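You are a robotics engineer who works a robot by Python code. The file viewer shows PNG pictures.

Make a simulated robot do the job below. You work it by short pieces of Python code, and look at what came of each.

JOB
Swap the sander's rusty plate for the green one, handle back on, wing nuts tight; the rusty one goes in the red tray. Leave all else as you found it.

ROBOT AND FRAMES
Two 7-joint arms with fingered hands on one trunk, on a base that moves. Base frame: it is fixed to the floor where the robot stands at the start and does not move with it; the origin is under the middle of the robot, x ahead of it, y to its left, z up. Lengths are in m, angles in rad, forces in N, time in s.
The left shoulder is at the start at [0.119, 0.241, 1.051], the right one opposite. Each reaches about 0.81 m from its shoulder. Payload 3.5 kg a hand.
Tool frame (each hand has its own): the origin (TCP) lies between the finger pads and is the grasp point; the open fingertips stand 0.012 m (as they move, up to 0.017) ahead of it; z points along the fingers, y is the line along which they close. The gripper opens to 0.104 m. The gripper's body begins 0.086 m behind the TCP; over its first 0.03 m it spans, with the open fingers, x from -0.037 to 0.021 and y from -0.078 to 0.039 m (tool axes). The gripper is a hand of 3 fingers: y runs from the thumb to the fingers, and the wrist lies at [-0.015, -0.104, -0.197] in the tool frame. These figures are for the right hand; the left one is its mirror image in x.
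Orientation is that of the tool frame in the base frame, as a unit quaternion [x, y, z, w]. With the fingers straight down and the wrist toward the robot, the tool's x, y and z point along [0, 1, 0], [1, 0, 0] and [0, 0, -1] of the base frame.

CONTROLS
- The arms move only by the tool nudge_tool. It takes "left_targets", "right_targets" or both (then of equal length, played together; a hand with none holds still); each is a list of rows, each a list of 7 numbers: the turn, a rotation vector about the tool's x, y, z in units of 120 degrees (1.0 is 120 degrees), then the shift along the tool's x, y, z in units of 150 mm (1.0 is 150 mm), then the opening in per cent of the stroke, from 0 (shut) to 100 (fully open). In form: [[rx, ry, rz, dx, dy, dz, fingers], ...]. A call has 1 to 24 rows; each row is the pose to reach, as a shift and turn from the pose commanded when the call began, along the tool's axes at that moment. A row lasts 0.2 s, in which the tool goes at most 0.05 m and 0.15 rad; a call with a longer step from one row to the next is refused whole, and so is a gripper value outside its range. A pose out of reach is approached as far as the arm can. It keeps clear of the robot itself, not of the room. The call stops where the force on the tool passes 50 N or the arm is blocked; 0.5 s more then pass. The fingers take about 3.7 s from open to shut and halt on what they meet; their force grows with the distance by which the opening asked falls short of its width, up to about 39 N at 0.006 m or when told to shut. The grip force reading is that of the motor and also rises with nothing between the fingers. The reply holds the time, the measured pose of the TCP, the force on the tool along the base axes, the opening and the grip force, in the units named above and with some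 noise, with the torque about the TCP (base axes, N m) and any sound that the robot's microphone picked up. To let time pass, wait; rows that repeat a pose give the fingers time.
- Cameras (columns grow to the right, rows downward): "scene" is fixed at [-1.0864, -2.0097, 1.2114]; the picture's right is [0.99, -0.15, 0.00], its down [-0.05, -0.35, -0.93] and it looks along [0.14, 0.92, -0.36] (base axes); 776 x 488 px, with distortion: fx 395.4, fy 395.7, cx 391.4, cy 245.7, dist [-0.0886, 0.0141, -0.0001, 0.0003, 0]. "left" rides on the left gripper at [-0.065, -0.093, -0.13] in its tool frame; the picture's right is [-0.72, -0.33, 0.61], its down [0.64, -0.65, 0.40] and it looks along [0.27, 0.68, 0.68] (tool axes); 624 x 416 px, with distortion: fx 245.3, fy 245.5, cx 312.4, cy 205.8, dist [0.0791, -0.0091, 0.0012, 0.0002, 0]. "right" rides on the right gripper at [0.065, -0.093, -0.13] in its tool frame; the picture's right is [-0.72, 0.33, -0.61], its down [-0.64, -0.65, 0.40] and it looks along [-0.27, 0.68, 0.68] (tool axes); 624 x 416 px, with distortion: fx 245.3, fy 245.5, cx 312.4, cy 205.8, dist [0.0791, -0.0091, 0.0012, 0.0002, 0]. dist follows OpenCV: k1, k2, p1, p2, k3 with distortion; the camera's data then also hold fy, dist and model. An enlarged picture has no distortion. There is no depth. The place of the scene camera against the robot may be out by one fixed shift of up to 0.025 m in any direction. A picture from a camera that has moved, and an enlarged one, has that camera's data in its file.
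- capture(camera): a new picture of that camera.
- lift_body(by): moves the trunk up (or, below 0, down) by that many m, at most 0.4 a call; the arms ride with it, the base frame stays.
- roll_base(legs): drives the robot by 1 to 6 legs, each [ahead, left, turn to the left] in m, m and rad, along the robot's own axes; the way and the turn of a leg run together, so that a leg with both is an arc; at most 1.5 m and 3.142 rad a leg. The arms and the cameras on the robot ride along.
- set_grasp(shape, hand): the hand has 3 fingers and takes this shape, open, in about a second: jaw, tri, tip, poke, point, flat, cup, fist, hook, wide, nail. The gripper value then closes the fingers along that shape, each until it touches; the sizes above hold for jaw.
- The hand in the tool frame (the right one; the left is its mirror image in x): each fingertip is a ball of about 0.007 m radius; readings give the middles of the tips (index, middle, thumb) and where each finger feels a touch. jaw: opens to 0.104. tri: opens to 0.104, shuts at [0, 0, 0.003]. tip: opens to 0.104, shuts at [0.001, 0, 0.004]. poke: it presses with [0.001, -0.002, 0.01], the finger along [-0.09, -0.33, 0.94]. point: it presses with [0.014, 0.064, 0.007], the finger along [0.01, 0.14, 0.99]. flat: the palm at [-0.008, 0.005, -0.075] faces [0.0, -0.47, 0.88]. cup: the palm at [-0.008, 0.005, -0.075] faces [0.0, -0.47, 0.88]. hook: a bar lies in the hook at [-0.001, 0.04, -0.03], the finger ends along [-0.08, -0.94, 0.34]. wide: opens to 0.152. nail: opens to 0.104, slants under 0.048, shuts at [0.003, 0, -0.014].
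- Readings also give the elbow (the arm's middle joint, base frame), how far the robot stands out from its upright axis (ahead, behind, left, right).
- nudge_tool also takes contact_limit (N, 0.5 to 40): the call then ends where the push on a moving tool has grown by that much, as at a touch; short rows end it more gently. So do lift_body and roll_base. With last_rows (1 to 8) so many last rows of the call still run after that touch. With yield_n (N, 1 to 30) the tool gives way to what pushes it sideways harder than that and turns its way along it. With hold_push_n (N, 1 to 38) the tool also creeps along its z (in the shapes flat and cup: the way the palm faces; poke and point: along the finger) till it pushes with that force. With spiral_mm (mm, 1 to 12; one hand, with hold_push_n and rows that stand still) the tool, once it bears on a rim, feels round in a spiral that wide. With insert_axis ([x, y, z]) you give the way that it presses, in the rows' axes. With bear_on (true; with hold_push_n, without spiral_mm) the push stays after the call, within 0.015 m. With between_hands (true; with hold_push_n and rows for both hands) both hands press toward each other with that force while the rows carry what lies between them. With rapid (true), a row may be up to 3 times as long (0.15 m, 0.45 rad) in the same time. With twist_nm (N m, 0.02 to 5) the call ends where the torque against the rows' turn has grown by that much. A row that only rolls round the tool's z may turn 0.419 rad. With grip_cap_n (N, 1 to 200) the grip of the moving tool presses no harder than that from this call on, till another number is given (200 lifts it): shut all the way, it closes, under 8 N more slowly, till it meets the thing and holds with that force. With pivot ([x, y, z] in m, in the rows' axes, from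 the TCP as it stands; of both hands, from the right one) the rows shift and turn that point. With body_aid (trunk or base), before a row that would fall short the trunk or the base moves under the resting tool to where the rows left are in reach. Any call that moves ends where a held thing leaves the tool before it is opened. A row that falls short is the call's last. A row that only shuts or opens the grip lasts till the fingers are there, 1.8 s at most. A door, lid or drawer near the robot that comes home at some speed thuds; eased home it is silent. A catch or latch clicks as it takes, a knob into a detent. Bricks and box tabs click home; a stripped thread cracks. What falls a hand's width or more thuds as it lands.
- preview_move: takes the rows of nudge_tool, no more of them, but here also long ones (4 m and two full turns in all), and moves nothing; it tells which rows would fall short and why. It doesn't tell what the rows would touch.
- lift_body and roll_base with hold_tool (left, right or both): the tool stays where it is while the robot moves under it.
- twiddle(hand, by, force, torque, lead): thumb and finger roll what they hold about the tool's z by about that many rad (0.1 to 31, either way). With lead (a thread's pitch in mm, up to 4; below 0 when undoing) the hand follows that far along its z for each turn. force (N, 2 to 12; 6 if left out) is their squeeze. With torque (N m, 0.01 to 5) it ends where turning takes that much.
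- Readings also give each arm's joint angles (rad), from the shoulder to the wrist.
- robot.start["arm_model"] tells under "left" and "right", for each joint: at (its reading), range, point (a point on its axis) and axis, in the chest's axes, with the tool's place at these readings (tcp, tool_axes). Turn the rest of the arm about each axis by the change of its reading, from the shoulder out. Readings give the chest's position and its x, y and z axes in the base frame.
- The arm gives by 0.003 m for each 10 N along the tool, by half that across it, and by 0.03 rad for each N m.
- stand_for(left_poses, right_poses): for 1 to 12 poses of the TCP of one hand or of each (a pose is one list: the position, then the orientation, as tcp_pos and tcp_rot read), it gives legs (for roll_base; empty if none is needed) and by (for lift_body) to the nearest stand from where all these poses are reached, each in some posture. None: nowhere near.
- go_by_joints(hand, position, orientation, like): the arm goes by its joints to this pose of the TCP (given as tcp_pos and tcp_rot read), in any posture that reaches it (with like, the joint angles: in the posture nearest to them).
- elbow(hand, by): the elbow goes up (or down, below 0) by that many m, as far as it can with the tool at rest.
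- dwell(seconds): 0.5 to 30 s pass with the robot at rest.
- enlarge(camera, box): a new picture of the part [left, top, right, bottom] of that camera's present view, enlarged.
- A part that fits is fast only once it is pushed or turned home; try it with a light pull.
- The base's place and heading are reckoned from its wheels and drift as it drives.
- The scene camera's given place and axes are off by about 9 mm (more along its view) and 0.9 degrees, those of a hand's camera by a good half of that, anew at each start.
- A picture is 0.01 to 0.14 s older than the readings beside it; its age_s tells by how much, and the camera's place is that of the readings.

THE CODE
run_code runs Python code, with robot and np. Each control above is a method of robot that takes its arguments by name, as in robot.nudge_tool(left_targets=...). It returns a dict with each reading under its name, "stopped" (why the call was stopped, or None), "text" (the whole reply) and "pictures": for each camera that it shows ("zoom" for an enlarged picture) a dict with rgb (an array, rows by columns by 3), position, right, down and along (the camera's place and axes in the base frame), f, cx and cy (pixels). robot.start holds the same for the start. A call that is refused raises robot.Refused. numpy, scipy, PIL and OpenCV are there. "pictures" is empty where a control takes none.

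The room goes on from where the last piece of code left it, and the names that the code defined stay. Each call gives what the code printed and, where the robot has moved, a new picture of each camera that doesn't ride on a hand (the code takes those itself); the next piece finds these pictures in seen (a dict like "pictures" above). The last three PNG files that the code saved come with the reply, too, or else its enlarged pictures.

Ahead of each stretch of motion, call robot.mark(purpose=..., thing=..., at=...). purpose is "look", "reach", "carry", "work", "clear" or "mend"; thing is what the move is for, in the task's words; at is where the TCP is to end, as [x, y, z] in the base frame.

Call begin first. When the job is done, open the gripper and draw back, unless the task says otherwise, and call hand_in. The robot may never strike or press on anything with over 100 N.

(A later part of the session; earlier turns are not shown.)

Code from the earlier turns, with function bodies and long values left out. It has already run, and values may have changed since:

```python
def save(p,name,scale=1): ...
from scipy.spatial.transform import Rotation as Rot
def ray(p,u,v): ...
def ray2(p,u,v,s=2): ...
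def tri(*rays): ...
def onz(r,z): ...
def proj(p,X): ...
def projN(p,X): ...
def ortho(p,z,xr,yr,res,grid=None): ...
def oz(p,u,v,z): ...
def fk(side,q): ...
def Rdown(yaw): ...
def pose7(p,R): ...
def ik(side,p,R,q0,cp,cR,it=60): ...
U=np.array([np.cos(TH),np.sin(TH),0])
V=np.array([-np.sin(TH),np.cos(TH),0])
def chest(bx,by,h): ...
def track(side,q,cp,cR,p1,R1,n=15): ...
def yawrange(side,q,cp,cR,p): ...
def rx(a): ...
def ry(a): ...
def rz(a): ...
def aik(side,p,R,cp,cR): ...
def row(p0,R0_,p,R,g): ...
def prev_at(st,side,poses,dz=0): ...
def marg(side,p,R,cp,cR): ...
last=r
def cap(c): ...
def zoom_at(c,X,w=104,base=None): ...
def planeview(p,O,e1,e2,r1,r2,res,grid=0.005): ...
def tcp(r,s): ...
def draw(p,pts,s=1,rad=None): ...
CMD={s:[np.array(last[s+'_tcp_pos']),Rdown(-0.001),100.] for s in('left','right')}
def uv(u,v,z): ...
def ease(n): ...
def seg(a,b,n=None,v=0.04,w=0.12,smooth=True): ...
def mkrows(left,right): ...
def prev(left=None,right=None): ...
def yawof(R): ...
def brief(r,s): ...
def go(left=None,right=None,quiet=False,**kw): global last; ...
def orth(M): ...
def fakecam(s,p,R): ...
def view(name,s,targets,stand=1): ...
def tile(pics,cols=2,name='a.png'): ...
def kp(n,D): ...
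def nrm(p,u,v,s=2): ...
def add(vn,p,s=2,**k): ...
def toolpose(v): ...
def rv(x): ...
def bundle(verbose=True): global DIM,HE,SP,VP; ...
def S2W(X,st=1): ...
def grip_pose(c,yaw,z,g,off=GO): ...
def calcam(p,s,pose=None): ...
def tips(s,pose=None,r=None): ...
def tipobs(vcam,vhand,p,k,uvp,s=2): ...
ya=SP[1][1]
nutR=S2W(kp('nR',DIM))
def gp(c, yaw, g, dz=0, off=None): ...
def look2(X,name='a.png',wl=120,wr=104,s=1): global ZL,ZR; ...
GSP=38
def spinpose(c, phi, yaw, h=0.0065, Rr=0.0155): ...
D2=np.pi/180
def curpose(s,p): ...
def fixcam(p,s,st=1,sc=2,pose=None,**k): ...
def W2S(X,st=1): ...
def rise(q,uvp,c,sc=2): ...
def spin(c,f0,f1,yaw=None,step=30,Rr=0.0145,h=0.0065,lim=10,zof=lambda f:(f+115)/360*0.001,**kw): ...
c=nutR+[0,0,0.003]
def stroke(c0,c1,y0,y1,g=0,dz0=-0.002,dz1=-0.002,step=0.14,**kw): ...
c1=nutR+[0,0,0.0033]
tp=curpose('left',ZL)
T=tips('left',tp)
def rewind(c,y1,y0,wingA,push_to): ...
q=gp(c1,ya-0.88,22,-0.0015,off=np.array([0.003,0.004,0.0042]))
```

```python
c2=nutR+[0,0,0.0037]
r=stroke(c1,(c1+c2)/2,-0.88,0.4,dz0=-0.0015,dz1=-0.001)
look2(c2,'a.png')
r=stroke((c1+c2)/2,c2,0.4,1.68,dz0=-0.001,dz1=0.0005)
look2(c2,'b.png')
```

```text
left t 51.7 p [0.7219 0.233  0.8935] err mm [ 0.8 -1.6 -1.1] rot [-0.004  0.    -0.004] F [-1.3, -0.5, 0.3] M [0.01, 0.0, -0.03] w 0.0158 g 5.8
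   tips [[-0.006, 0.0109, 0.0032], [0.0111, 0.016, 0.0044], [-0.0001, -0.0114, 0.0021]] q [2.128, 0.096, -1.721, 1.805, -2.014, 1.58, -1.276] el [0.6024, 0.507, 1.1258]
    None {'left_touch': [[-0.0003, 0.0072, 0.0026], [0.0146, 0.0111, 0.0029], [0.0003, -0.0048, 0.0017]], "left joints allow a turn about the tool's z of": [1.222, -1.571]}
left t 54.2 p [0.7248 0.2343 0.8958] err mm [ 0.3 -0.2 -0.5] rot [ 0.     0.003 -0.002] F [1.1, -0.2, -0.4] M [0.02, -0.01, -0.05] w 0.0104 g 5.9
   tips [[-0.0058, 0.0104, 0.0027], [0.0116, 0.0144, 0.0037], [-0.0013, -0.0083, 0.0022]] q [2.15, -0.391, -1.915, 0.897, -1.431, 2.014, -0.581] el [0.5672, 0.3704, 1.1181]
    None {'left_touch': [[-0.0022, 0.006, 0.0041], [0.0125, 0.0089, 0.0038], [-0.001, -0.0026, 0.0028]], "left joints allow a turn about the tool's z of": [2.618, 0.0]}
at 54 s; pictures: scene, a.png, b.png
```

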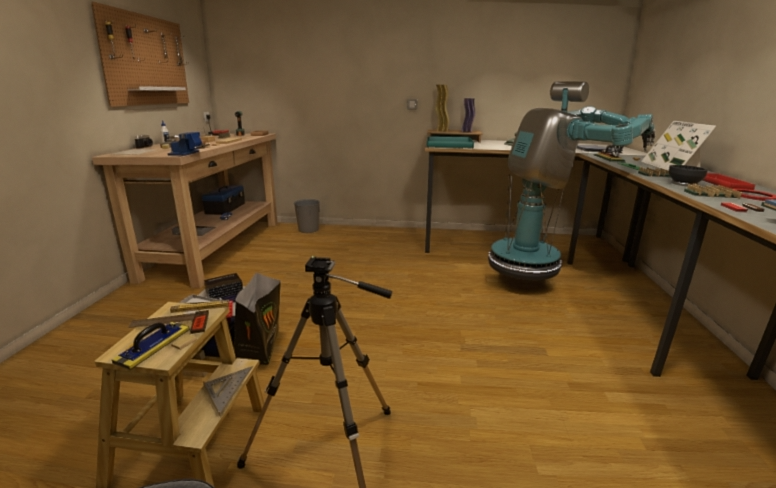

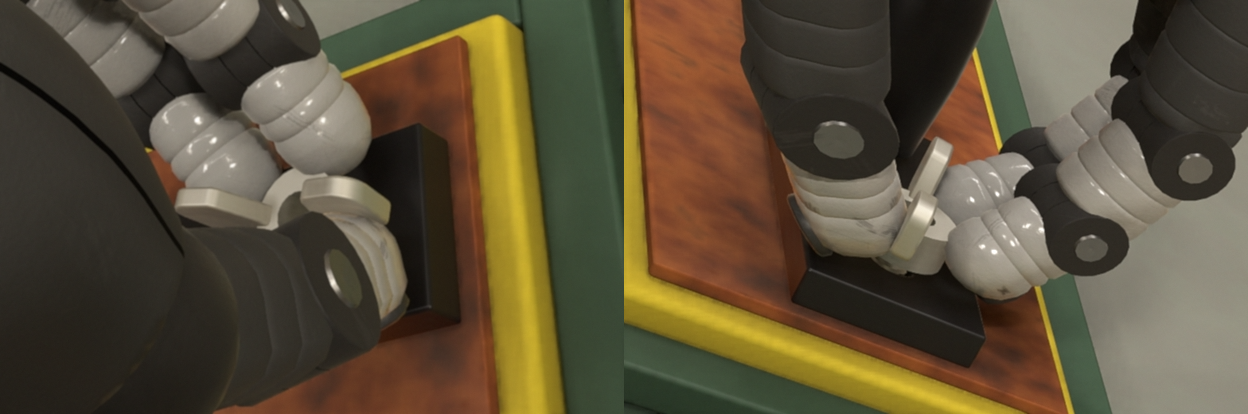

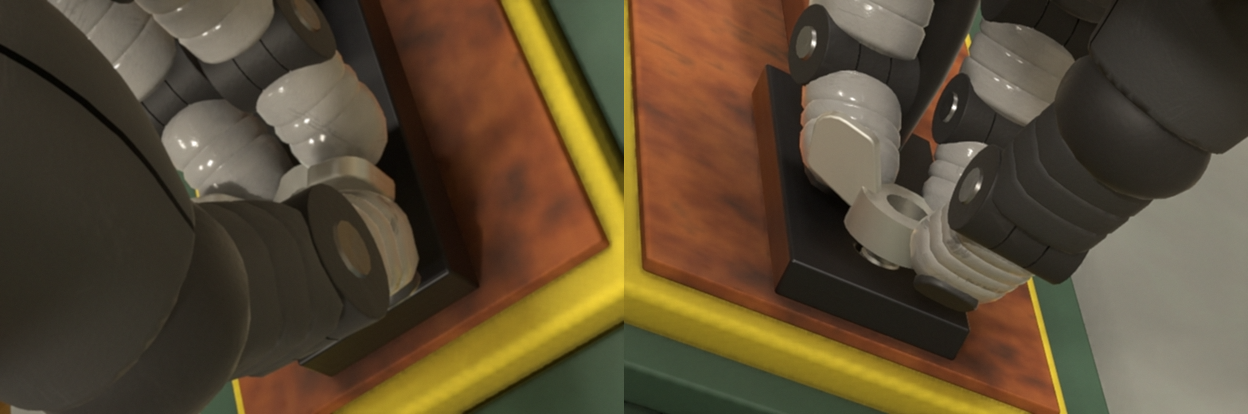

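```python
r=go([gp(c2,ya+1.68,0,0.002)]*4)
look2(c2)
```

```text
left t 55.3 p [0.7266 0.2336 0.8973] err mm [ 2.1 -0.9 -0.5] rot [ 0.002  0.003 -0.006] F [0.5, -0.6, -3.2] M [0.02, 0.02, -0.02] w 0.0097 g 8.2
   tips [[-0.0046, 0.0091, 0.0034], [0.0116, 0.0144, 0.0037], [-0.0013, -0.0083, 0.0022]] q [2.154, -0.391, -1.913, 0.897, -1.433, 2.014, -0.585] el [0.5685, 0.3696, 1.12]
    None {'left_mean force': [0.69, -0.01, -2.4], 'left_touch': [[-0.0027, 0.0058, 0.0054], [0.0111, 0.0095, 0.0044], [-0.0006, -0.0034, 0.0024]], "left joints allow a turn about the tool's z of": [2.618, 0.0]}
at 55 s; pictures: scene, a.png
```

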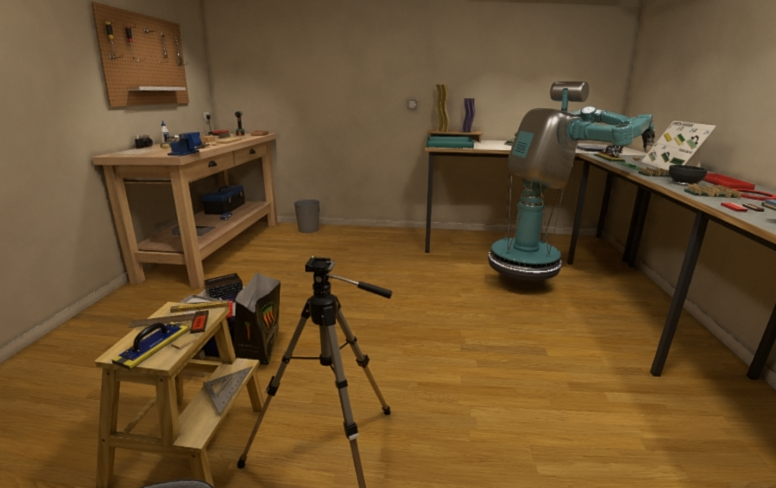

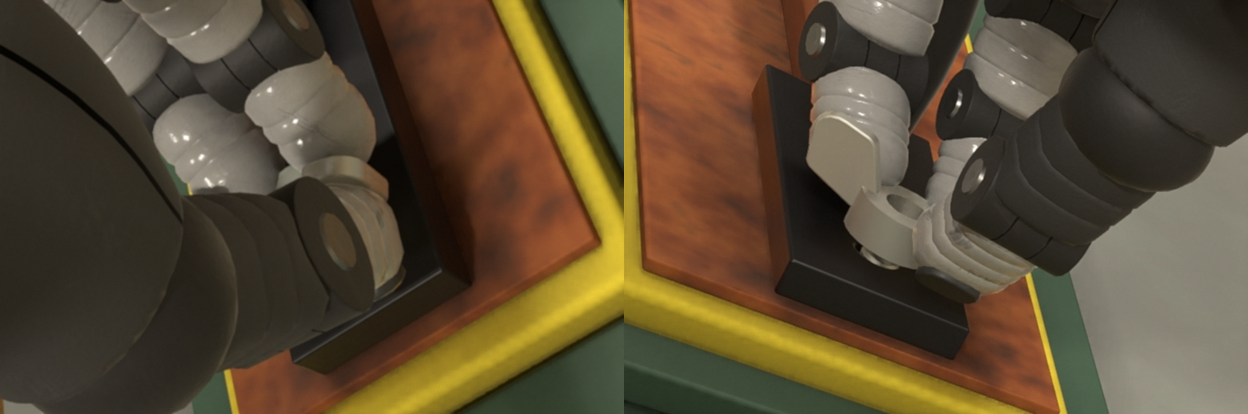

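```python
def rewind(c,y1,y0,wingA,push_to):
    r=go([gp(c,ya+y1,22,-0.001)]*2,quiet=True)
    path=[gp(c,ya+y1,22,0.012)]
    n=int(np.ceil((y1-y0)/0.145)); end=spinpose(c,(wingA-58)*D2,ya+y0,0.021,0.017)
    for i in range(1,n+1):
        s=i/n; q=gp(c,ya+y1+s*(y0-y1),22 if s<0.45 else GSP,0.021); w=max(0,(s-0.5)*2); q[0]=q[0]+w*(end[0]-gp(c,ya+y0,22,0.021)[0]); path.append(q)
    r=go(path,quiet=True)
    if r['stopped']: return r
    path=[spinpose(c,(wingA-58)*D2,ya+y0,0.0055,0.017)]+[spinpose(c,f*D2,ya+y0,0.0055,0.0145) for f in np.linspace(wingA-42,push_to,4)]
    return go(path,contact_limit=10)
r=rewind(c2,1.68,-0.88,160,183)
look2(c2)
```

```text
left t 62.5 p [0.7207 0.2161 0.9011] err mm [ 1.1  0.9 -0.4] rot [0.    0.001 0.001] F [1.4, 3.4, -0.7] M [0.02, 0.01, -0.08] w 0.0388 g 0.0
   tips [[-0.0054, 0.0263, 0.0039], [0.0115, 0.027, 0.0042], [0.0013, -0.0298, 0.0033]] q [2.028, 0.374, -1.642, 1.731, -1.592, 0.852, -2.862] el [0.5989, 0.5945, 1.098]
    None {'left_touch': [None, None, [-0.0013, -0.0241, 0.0046]], "left joints allow a turn about the tool's z of": [0.0, -2.618]}
at 63 s; pictures: scene, a.png
```

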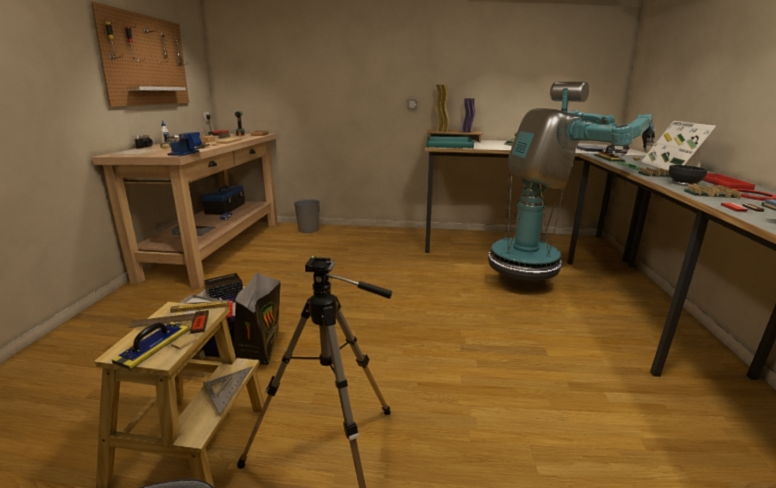

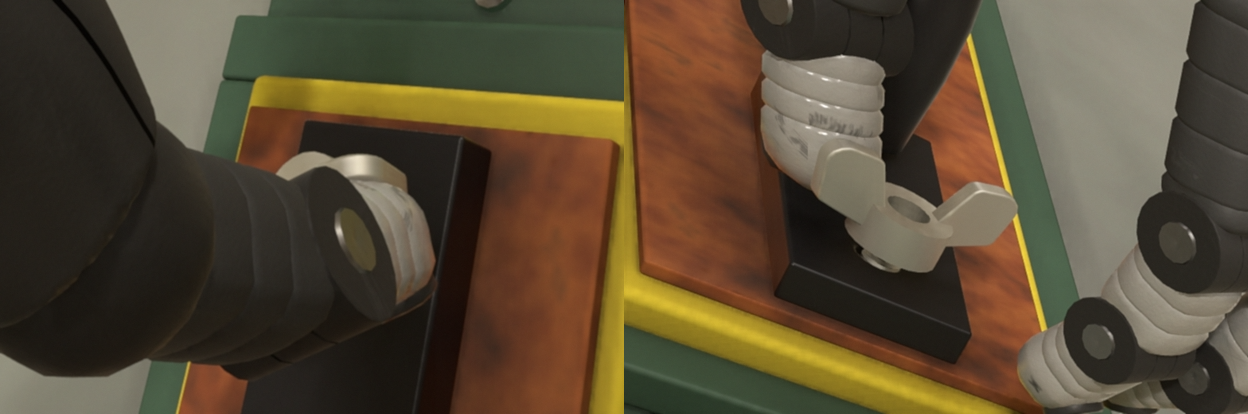

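```python
def regrip(c,y0):
    r=go([gp(c,ya+y0,GSP,0.001),gp(c,ya+y0,GSP,-0.002)],quiet=True)
    return go([gp(c,ya+y0,0,-0.002)]*3,grip_cap_n=8)
r=regrip(c2,-0.88); look2(c2,'a.png')
c3=nutR+[0,0,0.0042]
r=stroke(c2,(c2+c3)/2,-0.88,0.4,dz0=-0.0015,dz1=-0.0005)
look2(c3,'b.png')
r=stroke((c2+c3)/2,c3,0.4,1.68,dz0=-0.0005,dz1=0.001)
look2(c3,'c.png')
```

```text
left t 69.6 p [0.7201 0.2365 0.8937] err mm [-0.  -1.3 -0.1] rot [-0.002  0.005  0.004] F [-1.7, -4.3, 0.0] M [0.03, 0.09, 0.16] w 0.0112 g 7.8
   tips [[-0.0071, 0.0081, 0.0043], [0.0111, 0.0081, 0.0041], [-0.0022, -0.0195, 0.0026]] q [2.011, 0.442, -1.648, 1.78, -1.599, 0.843, -2.878] el [0.5934, 0.6147, 1.0901]
    None {'left_mean force': [-1.26, -2.89, 0.41], 'left_touch': [[-0.0021, 0.0039, 0.0036], [0.0074, 0.0051, 0.0031], [0.0031, -0.022, 0.0121]], "left joints allow a turn about the tool's z of": [0.0, -3.142]}
left t 72.4 p [0.723  0.2346 0.8939] err mm [ 1.9  0.  -1.7] rot [ 0.    -0.004 -0.001] F [4.2, -1.5, 0.5] M [-0.05, -0.02, -0.01] w 0.0106 g 8.0
   tips [[-0.0064, 0.0045, 0.0026], [0.0115, 0.0092, 0.0042], [0.0028, -0.015, 0.0004]] q [2.14, 0.093, -1.73, 1.798, -2.007, 1.573, -1.276] el [0.6011, 0.5086, 1.1298]
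    None {'left_touch': [[-0.0016, 0.0022, 0.0031], [0.013, 0.0038, 0.0045], [0.0015, -0.0074, 0.0012]], "left joints allow a turn about the tool's z of": [1.222, -1.571]}
left t 74.8 p [0.7247 0.2328 0.897 ] err mm [ 0.2 -1.7 -0.3] rot [-0.004  0.003  0.   ] F [-0.2, 0.1, -0.7] M [-0.01, 0.02, 0.05] w 0.0078 g 5.4
   tips [[-0.0061, 0.0037, 0.0037], [0.0109, 0.0077, 0.0025], [0.0032, -0.0161, 0.0019]] q [2.152, -0.387, -1.908, 0.901, -1.431, 2.016, -0.574] el [0.5685, 0.3681, 1.1194]
    None {'left_touch': [[-0.0016, 0.0003, 0.0034], [0.0097, 0.0015, 0.0029], [0.0031, -0.0093, 0.0015]], "left joints allow a turn about the tool's z of": [2.618, 0.0]}
at 75 s; pictures: scene, a.png, b.png, c.png
```

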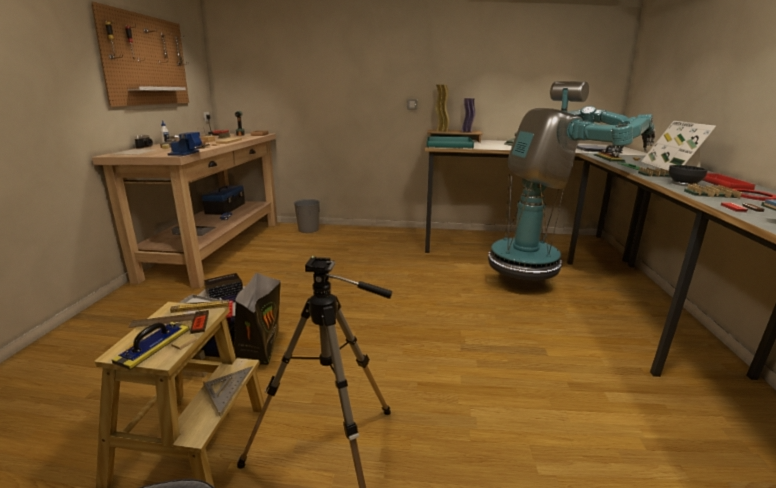

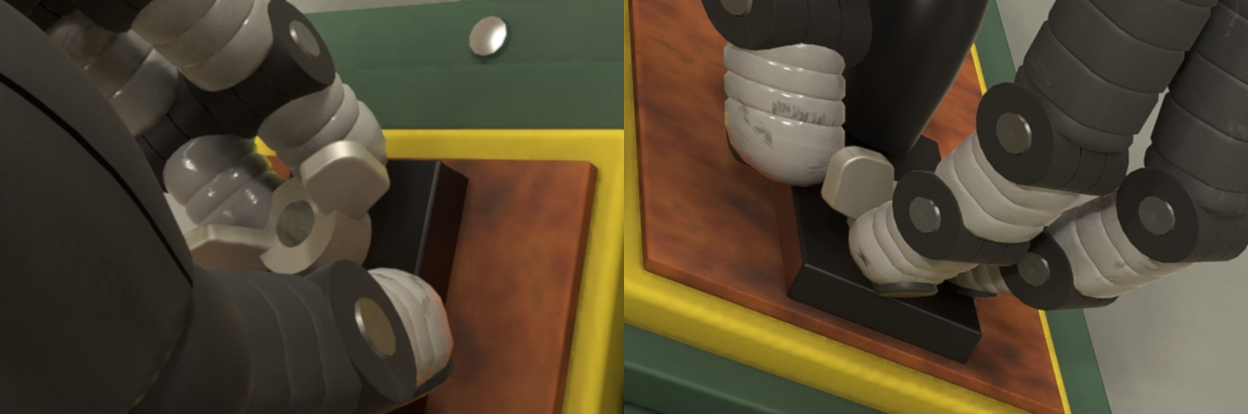

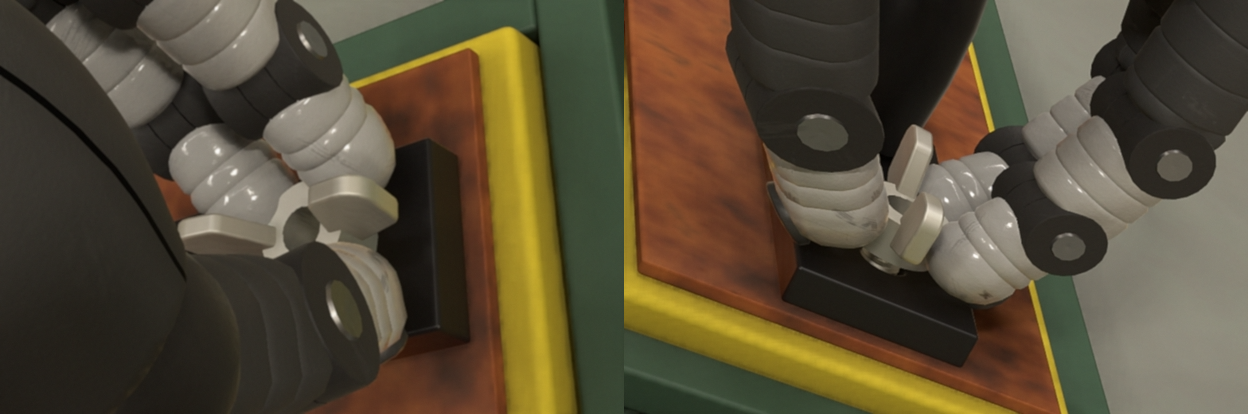

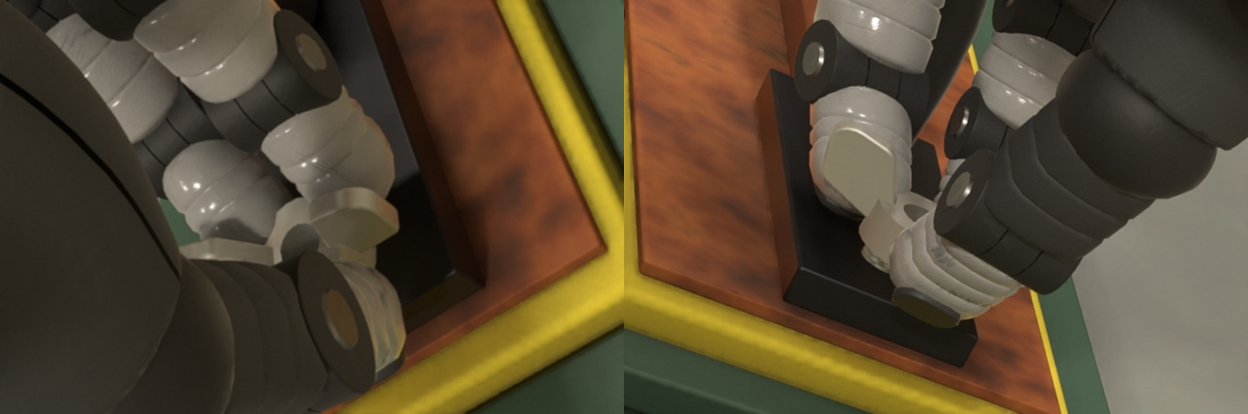

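```python
PR=S2W([0.095,-0.10,0]); PR[2]=0.8485
robot.mark(purpose='carry',thing='right wing nut',at=[float(PR[0]),float(PR[1]),0.862])
r=go([gp(c3,ya+1.68,0,0.005),gp(c3,ya+1.6,0,0.012),gp(c3,ya+1.47,0,0.02)],contact_limit=5)
look2(c3+[0,0,0.015],s=2)
print(PR@U,PR@V)
```

```text
left t 76.2 p [0.7233 0.233  0.9153] err mm [-0.6 -1.2 -1. ] rot [-0.003  0.001 -0.002] F [0.1, 0.0, -0.4] M [0.01, 0.03, 0.03] w 0.0 g 0.1
   tips [[-0.0063, 0.0035, 0.0043], [0.0108, 0.0038, 0.0044], [-0.0003, -0.0113, 0.003]] q [2.182, -0.302, -1.813, 1.093, -1.55, 2.002, -0.672] el [0.5762, 0.3924, 1.1324]
    stopped in row 3 (left hand): the held thing left the tool; the commanded pose is now the measured one {"left joints allow a turn about the tool's z of": [2.269, -0.175], 'stopped in row 3 (left hand)': 'the held thing left the tool; the commanded pose is now the measured one'}
0.74071149253418 0.3969801295900607
at 76 s; pictures: scene, a.png, b.png
```

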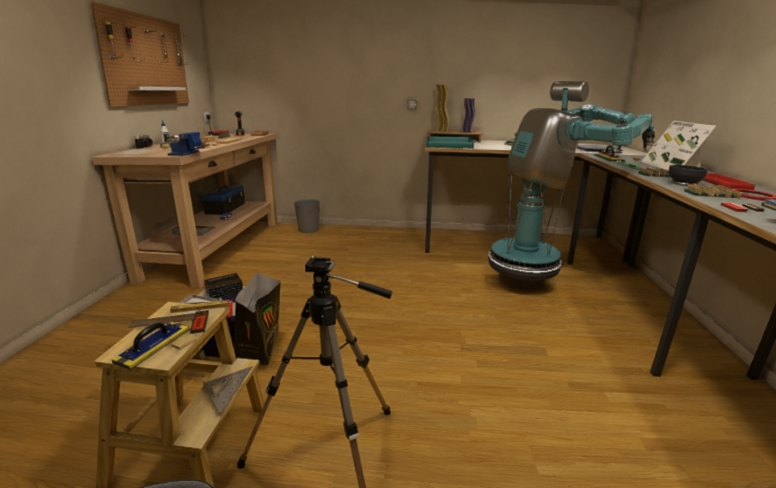

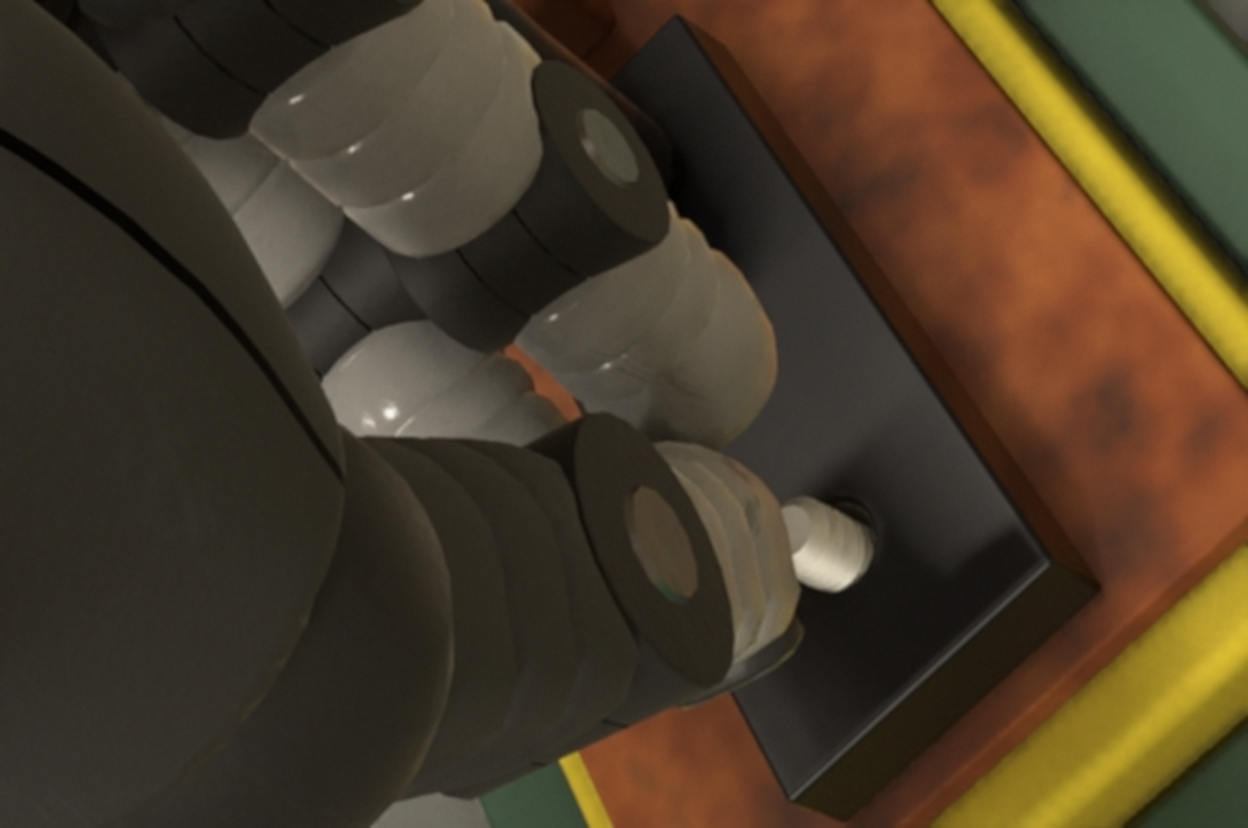

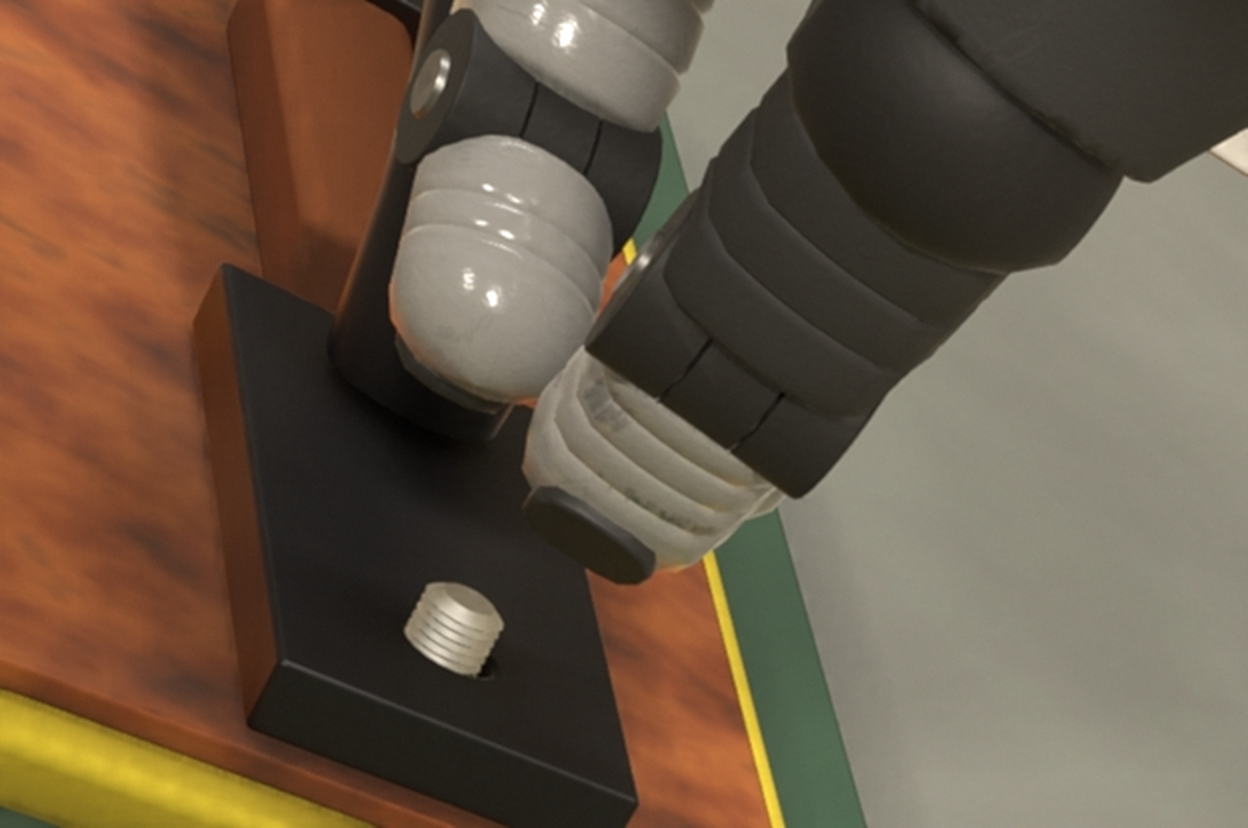

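```python
Lx=cap('left');Rx=cap('right'); save(Lx,'a.png',2); save(Rx,'b.png',2)
zs=robot.enlarge(camera='scene',box=[585,135,655,179])['pictures']['zoom']; save(zs,'c.png',1.5)
print(last['text'])
```

```text
clock: 76.2
left_tcp_pos: [0.7233, 0.233, 0.9153]
left_tcp_rot: [0.18, 0.983, 0.028, 0.005]
left_force: [0.1, 0.0, -0.4]
left_moment: [0.01, 0.03, 0.03]
left_gripper_width: 0.0
left_grasp_force: 0.1
left_shape: jaw
left_fingertips: [[-0.0063, 0.0035, 0.0043], [0.0108, 0.0038, 0.0044], [-0.0003, -0.0113, 0.003]]
left_joint angles: [2.182, -0.302, -1.813, 1.093, -1.55, 2.002, -0.672]
left_elbow: [0.5762, 0.3924, 1.1324]
right_tcp_pos: [0.7009, -0.0339, 0.9777]
right_tcp_rot: [0.484, 0.852, 0.172, 0.099]
right_force: [0.3, 0.4, -0.2]
right_moment: [0.02, 0.03, 0.0]
right_gripper_width: 0.0421
right_grasp_force: 0.1
right_shape: jaw
right_fingertips: [[0.0065, 0.028, 0.0037], [-0.0114, 0.0279, 0.0042], [-0.0001, -0.0286, 0.003]]
right_joint angles: [1.89, 1.613, -1.347, 2.225, -1.527, 0.738, -3.012]
right_elbow: [0.3206, -0.271, 1.0563]
left joints allow a turn about the tool's z of: [2.269, -0.175]
trunk travel left (down, up): [-0.15, 0.604]
robot x, y, heading: [0.1904, 0.2675, -0.004]
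stands out: [0.57, 0.24, 0.306, 0.608]
chest position: [0.2905, 0.2704, 1.0565]
chest axes: [[0.9606, -0.0016, -0.2781], [0.0016, 1.0, 0.0], [0.2781, -0.0005, 0.9606]]
stopped in row 3 (left hand): the held thing left the tool; the commanded pose is now the measured one
at 76 s; pictures: a.png, b.png, c.png
```

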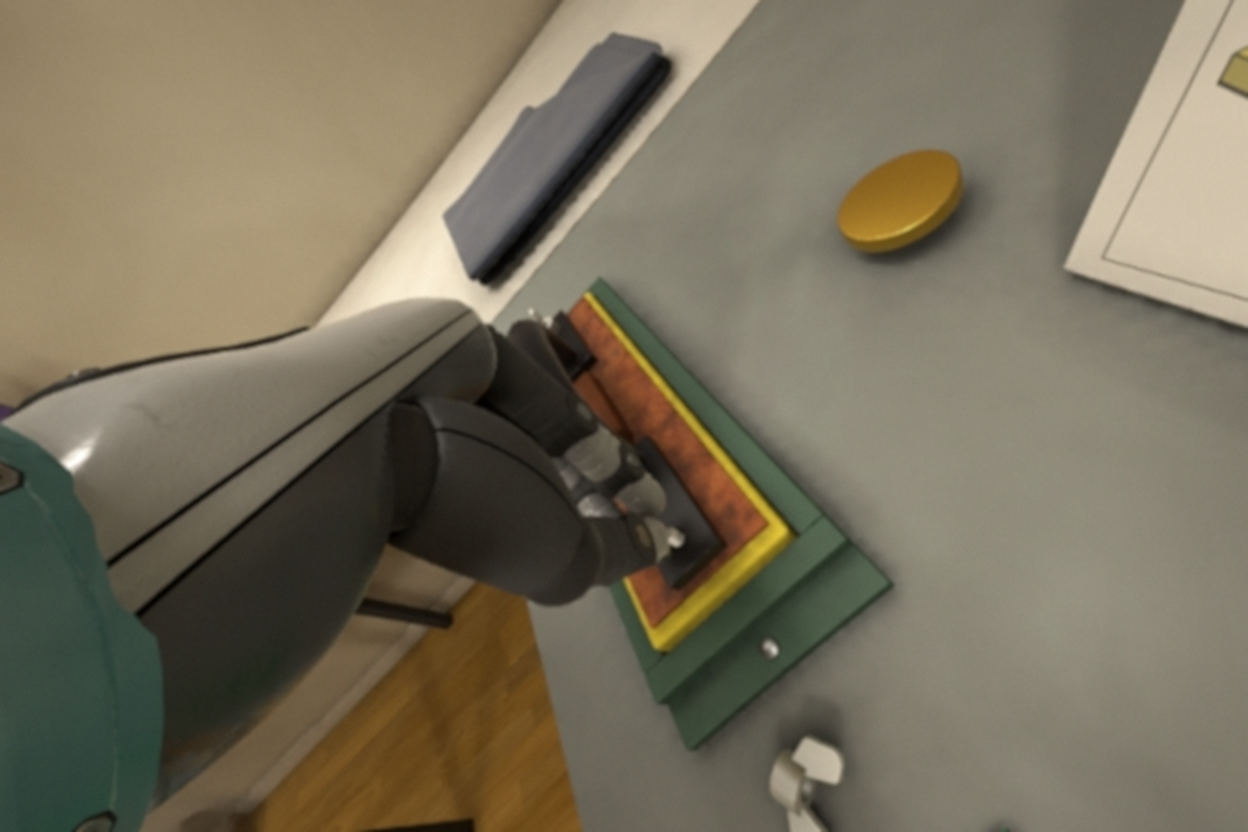

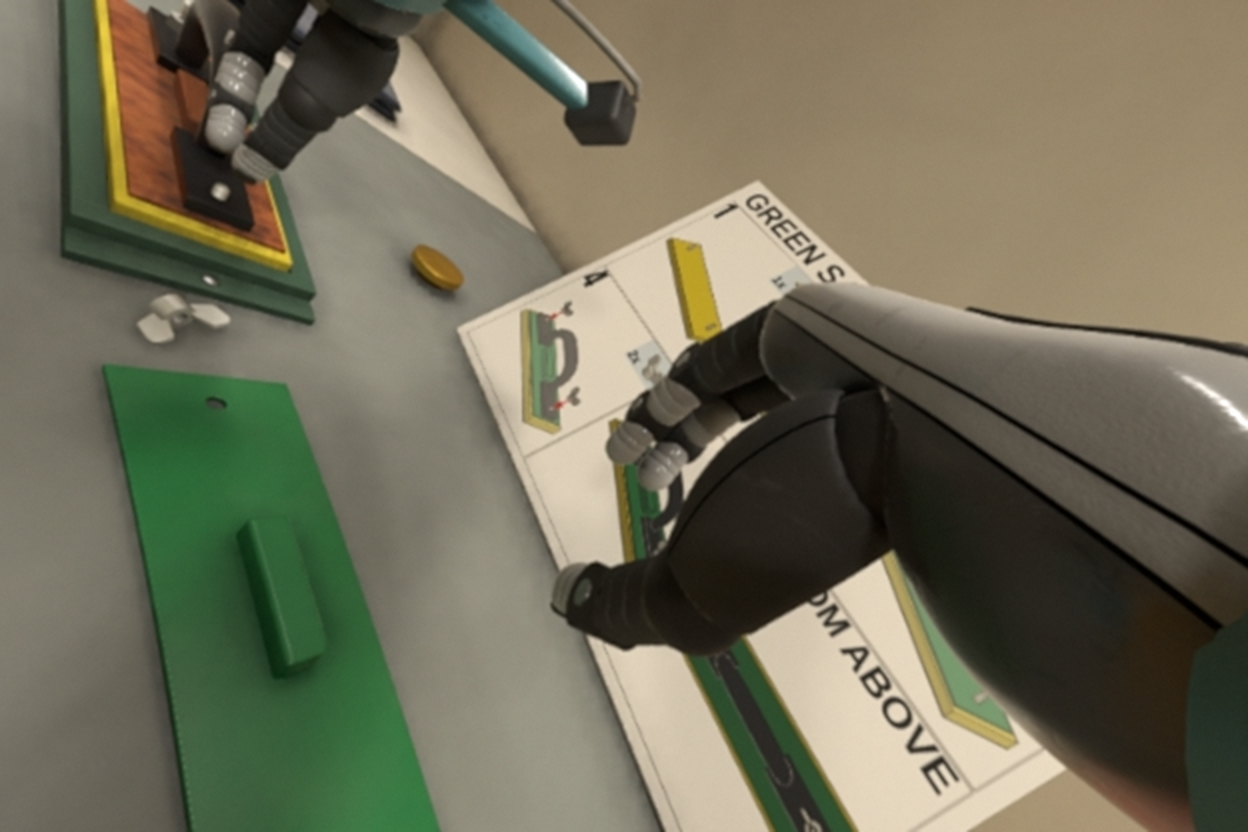

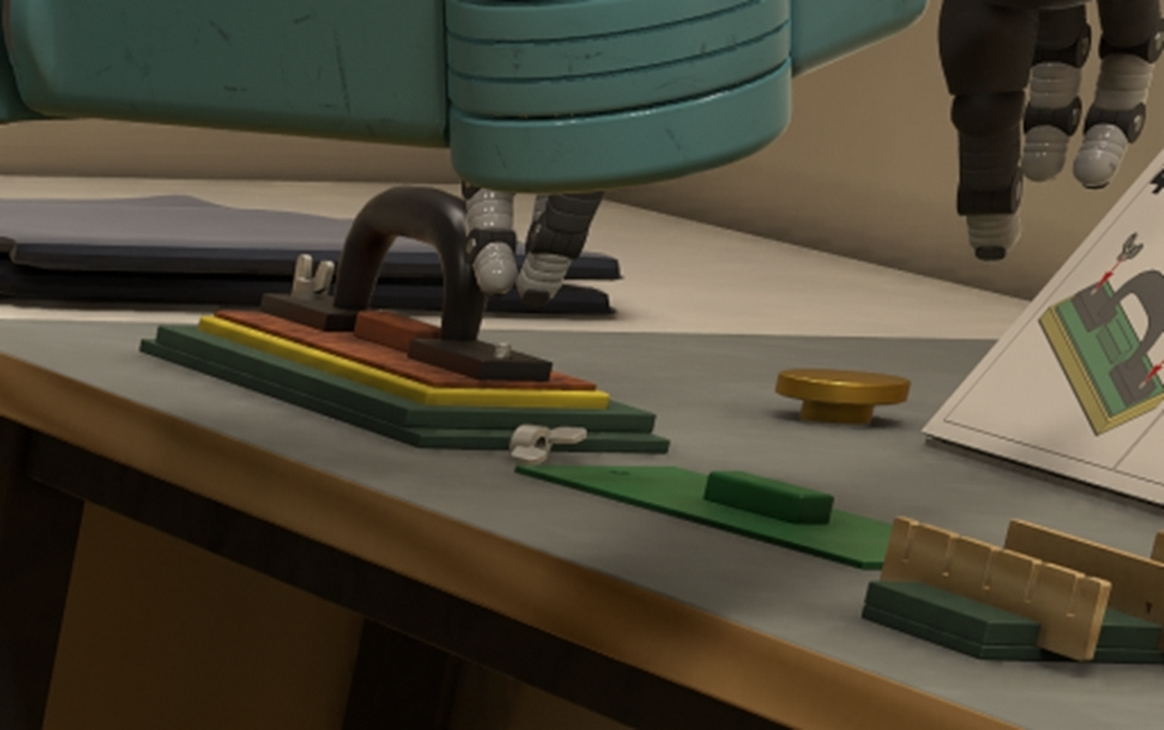

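```python
X,e=tri(ray2(calcam(Lx,'left'),790,780),ray2(calcam(Rx,'right',VP['R2']),172,312)); print(X,e,W2S(X))
look2(X,s=2); NL1,NR1=ZL,ZR
P=view('L5','left',[(nutR,120),(S2W([0.02,-0.1,0]),260)]); save(P[1],'c.png',2)
```

```text
[0.6862 0.1671 0.8559] [0.0002 0.0002] [-0.0175 -0.1738 -0.0158]
at 76 s; pictures: a.png, b.png, c.png
```

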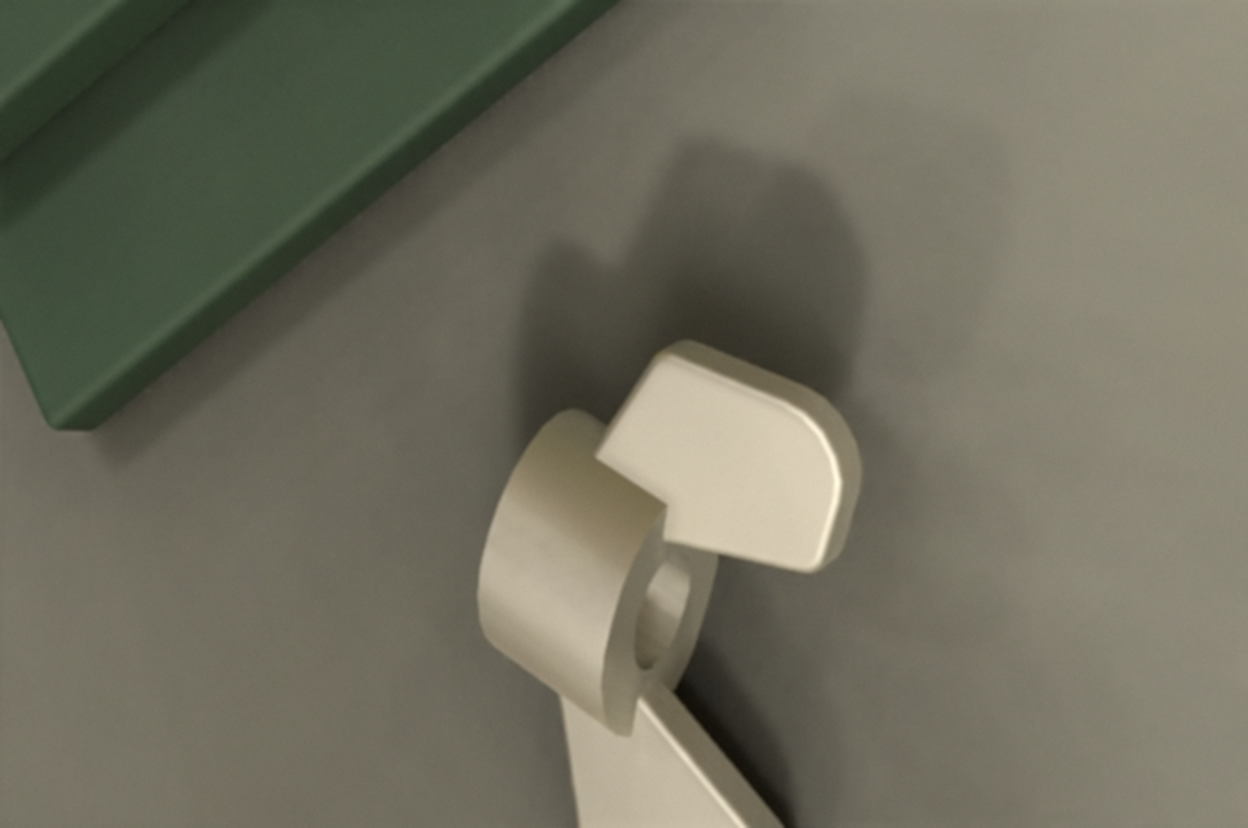

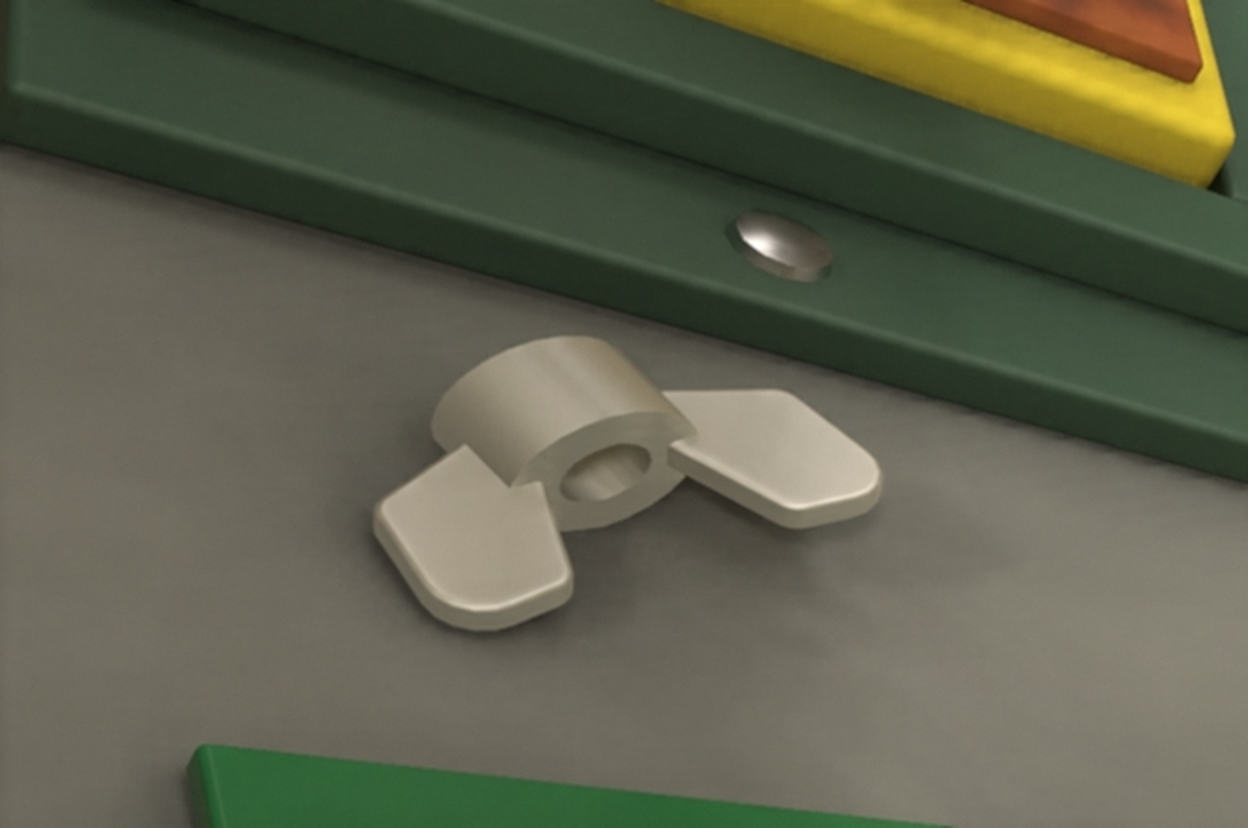

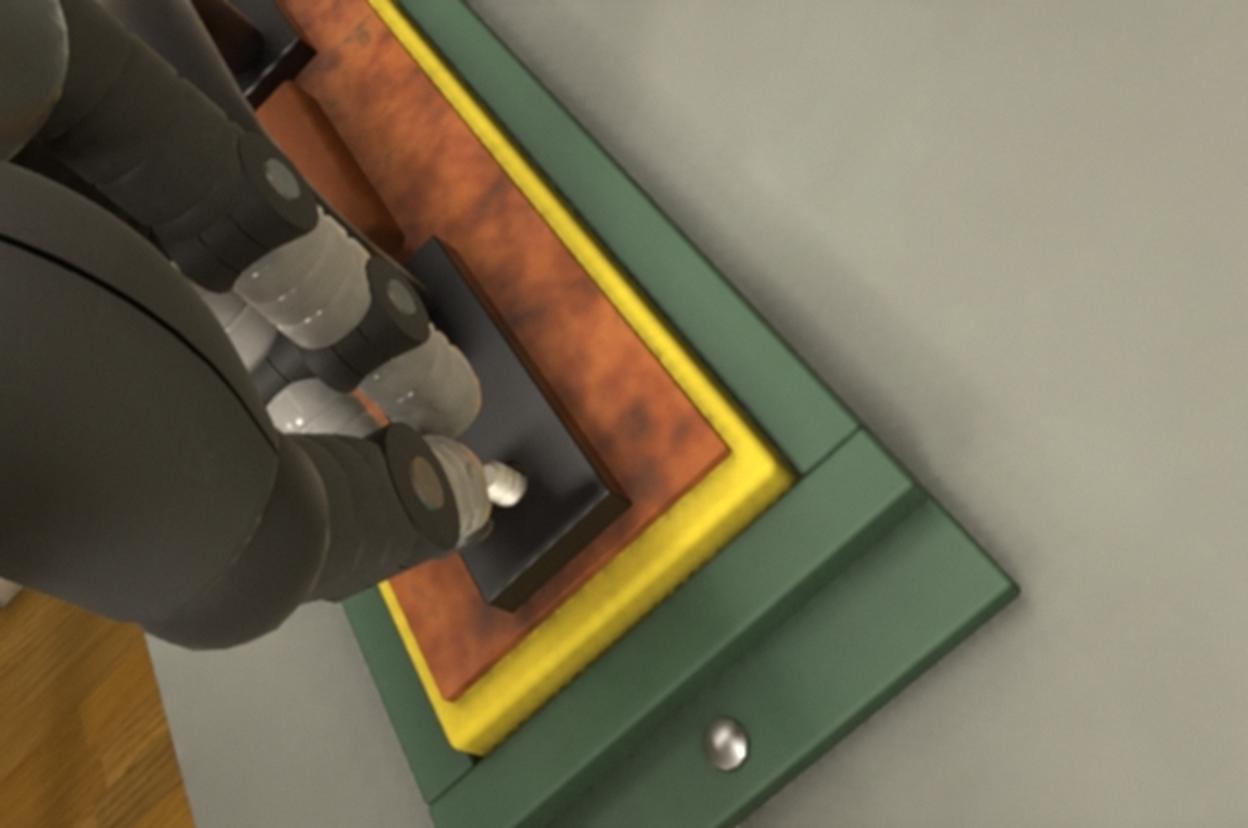

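```python
add('L5',P[1],jRf=(1016,584),wRf=(912,482),sR=(726,744))
bundle(); ya=SP[1][1]; nutR=S2W(kp('nR',DIM)); nutL=S2W(kp('nL',DIM)); print(nutR,nutL)
from scipy.interpolate import PchipInterpolator
def spline(way,v=0.035,w=0.125,n=None):
    # smooth path through way points [p,R,g]
    P_=np.array([q[0] for q in way]); R0_=way[0][1]; RV=np.array([Rot.from_matrix(q[1]@R0_.T).as_rotvec() for q in way]); G=np.array([q[2] for q in way],float)
    d=np.maximum(np.maximum(np.linalg.norm(np.diff(P_,axis=0),axis=1)/v,np.linalg.norm(np.diff(RV,axis=0),axis=1)/w),0.3); t=np.r_[0,np.cumsum(d)]
    f=PchipInterpolator(t,np.c_[P_,RV,G]); n=n or int(np.ceil(t[-1]*1.15))
    while True:
        Y=f(ease(n)*t[-1]); out=[[y[:3],rv(y[3:6])@R0_,float(np.clip(y[6],0,100))] for y in Y]
        al=[way[0]]+out
        if max(np.linalg.norm(a[0]-b[0]) for a,b in zip(al,al[1:]))<0.049 and max(np.linalg.norm(Rot.from_matrix(a[1].T@b[1]).as_rotvec()) for a,b in zip(al,al[1:]))<0.148: return out
        n+=1
def run(left=None,right=None,**kw):
    n=max(len(x) for x in(left,right) if x); k=int(np.ceil(n/24)); m=int(np.ceil(n/k))
    for i in range(0,n,m):
        r=go(left[i:i+m] if left else None,right[i:i+m] if right else None,quiet=i+m<n,**kw)
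        if r['stopped']: break
    return r
robot.mark(purpose='reach',thing='left wing nut',at=list(map(float,nutL+[0,0,0.008])))
way=[CMD['left'],[S2W([0,-0.07,0.095]),Rdown(ya+1.1),20],[S2W([0,0.04,0.10]),Rdown(ya+0.35),60],[S2W([0,0.109,0.06]),Rdown(ya),80]]
r=run(spline(way))
last=robot.set_grasp(shape='tip',hand='left'); CMD['left'][2]=100; brief(last,'left')
r=go(seg(CMD['left'],[S2W([0,0.109,0.045]),Rdown(ya),18],12,smooth=False)+[[S2W([0,0.109,0.045]),Rdown(ya),18]]*3)
P=view('L6','left',[(nutL+[0,0,0.008],140),(S2W([0,0.04,0]),330)]); save(P[0],'a.png',2); save(P[1],'b.png',2)
save(zoom_at('scene',nutL+[0,0,0.03],50),'c.png',1.3)
```

```text
rms 0.8358556641361036 [('R0', 'fRnb', array([-2.3,  1.9])), ('L0', 'fLin', array([-2.8,  0.6])), ('L1', 'fLnb', array([1.7, 2.1])), ('R2', 'fRnb', array([-0.6,  3. ])), ('R2', 'fRfb', array([-2.5,  1.7]))]
{'fw': np.float64(13.6), 'fo': np.float64(110.63), 'fi': np.float64(42.25), 'fh': np.float64(8.04), 'nh': np.float64(8.31), 's': np.float64(97.02), 'pw': np.float64(31.81), 'pl': np.float64(113.82), 'sl': np.float64(140.49), 'js': np.float64(-15.81), 'jw': np.float64(48.05), 'jl': np.float64(148.16), 'j0': np.float64(-17.32), 'wl': np.float64(132.01), 'j1': np.float64(-9.08), 'jb': np.float64(-0.05), 'ja': np.float64(0.06)}
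HE L [-0.002  -0.0026 -0.0044  0.0011 -0.0053  0.008 ] [0.0006 0.0006 0.0007 0.0021 0.0017 0.002 ]
HE R [-0.0013  0.001   0.0027 -0.0082  0.0011 -0.0002] [0.001  0.001  0.001  0.0024 0.0019 0.0023]
{0: (array([0.746 , 0.3329, 0.8719]), np.float64(-0.2572949441101179)), 1: (array([0.7475, 0.3302, 0.8719]), np.float64(-0.2597738681170079))} [0.0007 0.0011 0.001  0.0028 0.0005 0.0006 0.002 ]
L0 [-0.0001  0.0001 -0.     -0.0007  0.0007  0.0008]
L1 [-0.0001  0.      0.0001 -0.0001 -0.0001  0.0005]
L2 [-0.0002 -0.0011 -0.0002 -0.0001  0.0001 -0.0007]
L3 [ 0.0003  0.0008  0.0002  0.0002 -0.0004 -0.0015]
L5 [ 0.0003  0.0003 -0.      0.0002 -0.     -0.    ]
R0 [ 0.0001 -0.0001  0.0003  0.0003 -0.0008 -0.0011]
R1 [-0.0002 -0.0003 -0.0003 -0.001   0.0003  0.    ]
R2 [-0.0001  0.0003 -0.0001  0.0005 -0.0003  0.0014]
[0.7226 0.2365 0.8882] [0.7724 0.424  0.8882]
left t 79.5 p [0.7755 0.4361 0.9326] err mm [-0.   0.5  0.7] rot [-0.    -0.003 -0.001] F [0.5, 0.8, 0.5] M [-0.02, -0.01, 0.02] w 0.0849 g 0.1
   tips [[-0.0058, 0.0488, 0.0035], [0.0113, 0.0485, 0.0045], [0.0014, -0.0506, 0.0024]] q [2.217, 0.82, -1.768, 1.927, -1.824, 1.131, -2.201] el [0.5224, 0.7116, 1.127]
    None {"left joints allow a turn about the tool's z of": [0.524, -2.618]}
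left t 80.4 p [0.7755 0.4362 0.9325] err mm [-0.   0.6  0.6] rot [ 0.001 -0.002 -0.001] F [0.2, -0.2, 0.3] M [0.0, -0.01, 0.0] w 0.0977 g 0.1
   tips [[0.0003, 0.0577, 0.0022], [0.009, -0.0039, -0.042], [0.0003, -0.0586, 0.0004]] q [2.217, 0.819, -1.768, 1.927, -1.826, 1.134, -2.197] el [0.5224, 0.7116, 1.127]
left t 84.0 p [0.7773 0.4362 0.9172] err mm [1.8 0.6 0.3] rot [ 0.001 -0.002 -0.001] F [0.2, -0.3, -0.5] M [0.01, 0.02, -0.02] w 0.0203 g 0.0
   tips [[0.0004, 0.0147, 0.0034], [0.0094, -0.0039, -0.0477], [0.0008, -0.0137, 0.0024]] q [2.189, 0.82, -1.78, 1.934, -1.861, 1.115, -2.18] el [0.5252, 0.7105, 1.1228]
    None {'left_mean force': [0.34, -0.01, -0.12], "left joints allow a turn about the tool's z of": [0.524, -2.793]}
at 84 s; pictures: scene, a.png, b.png, c.png
```

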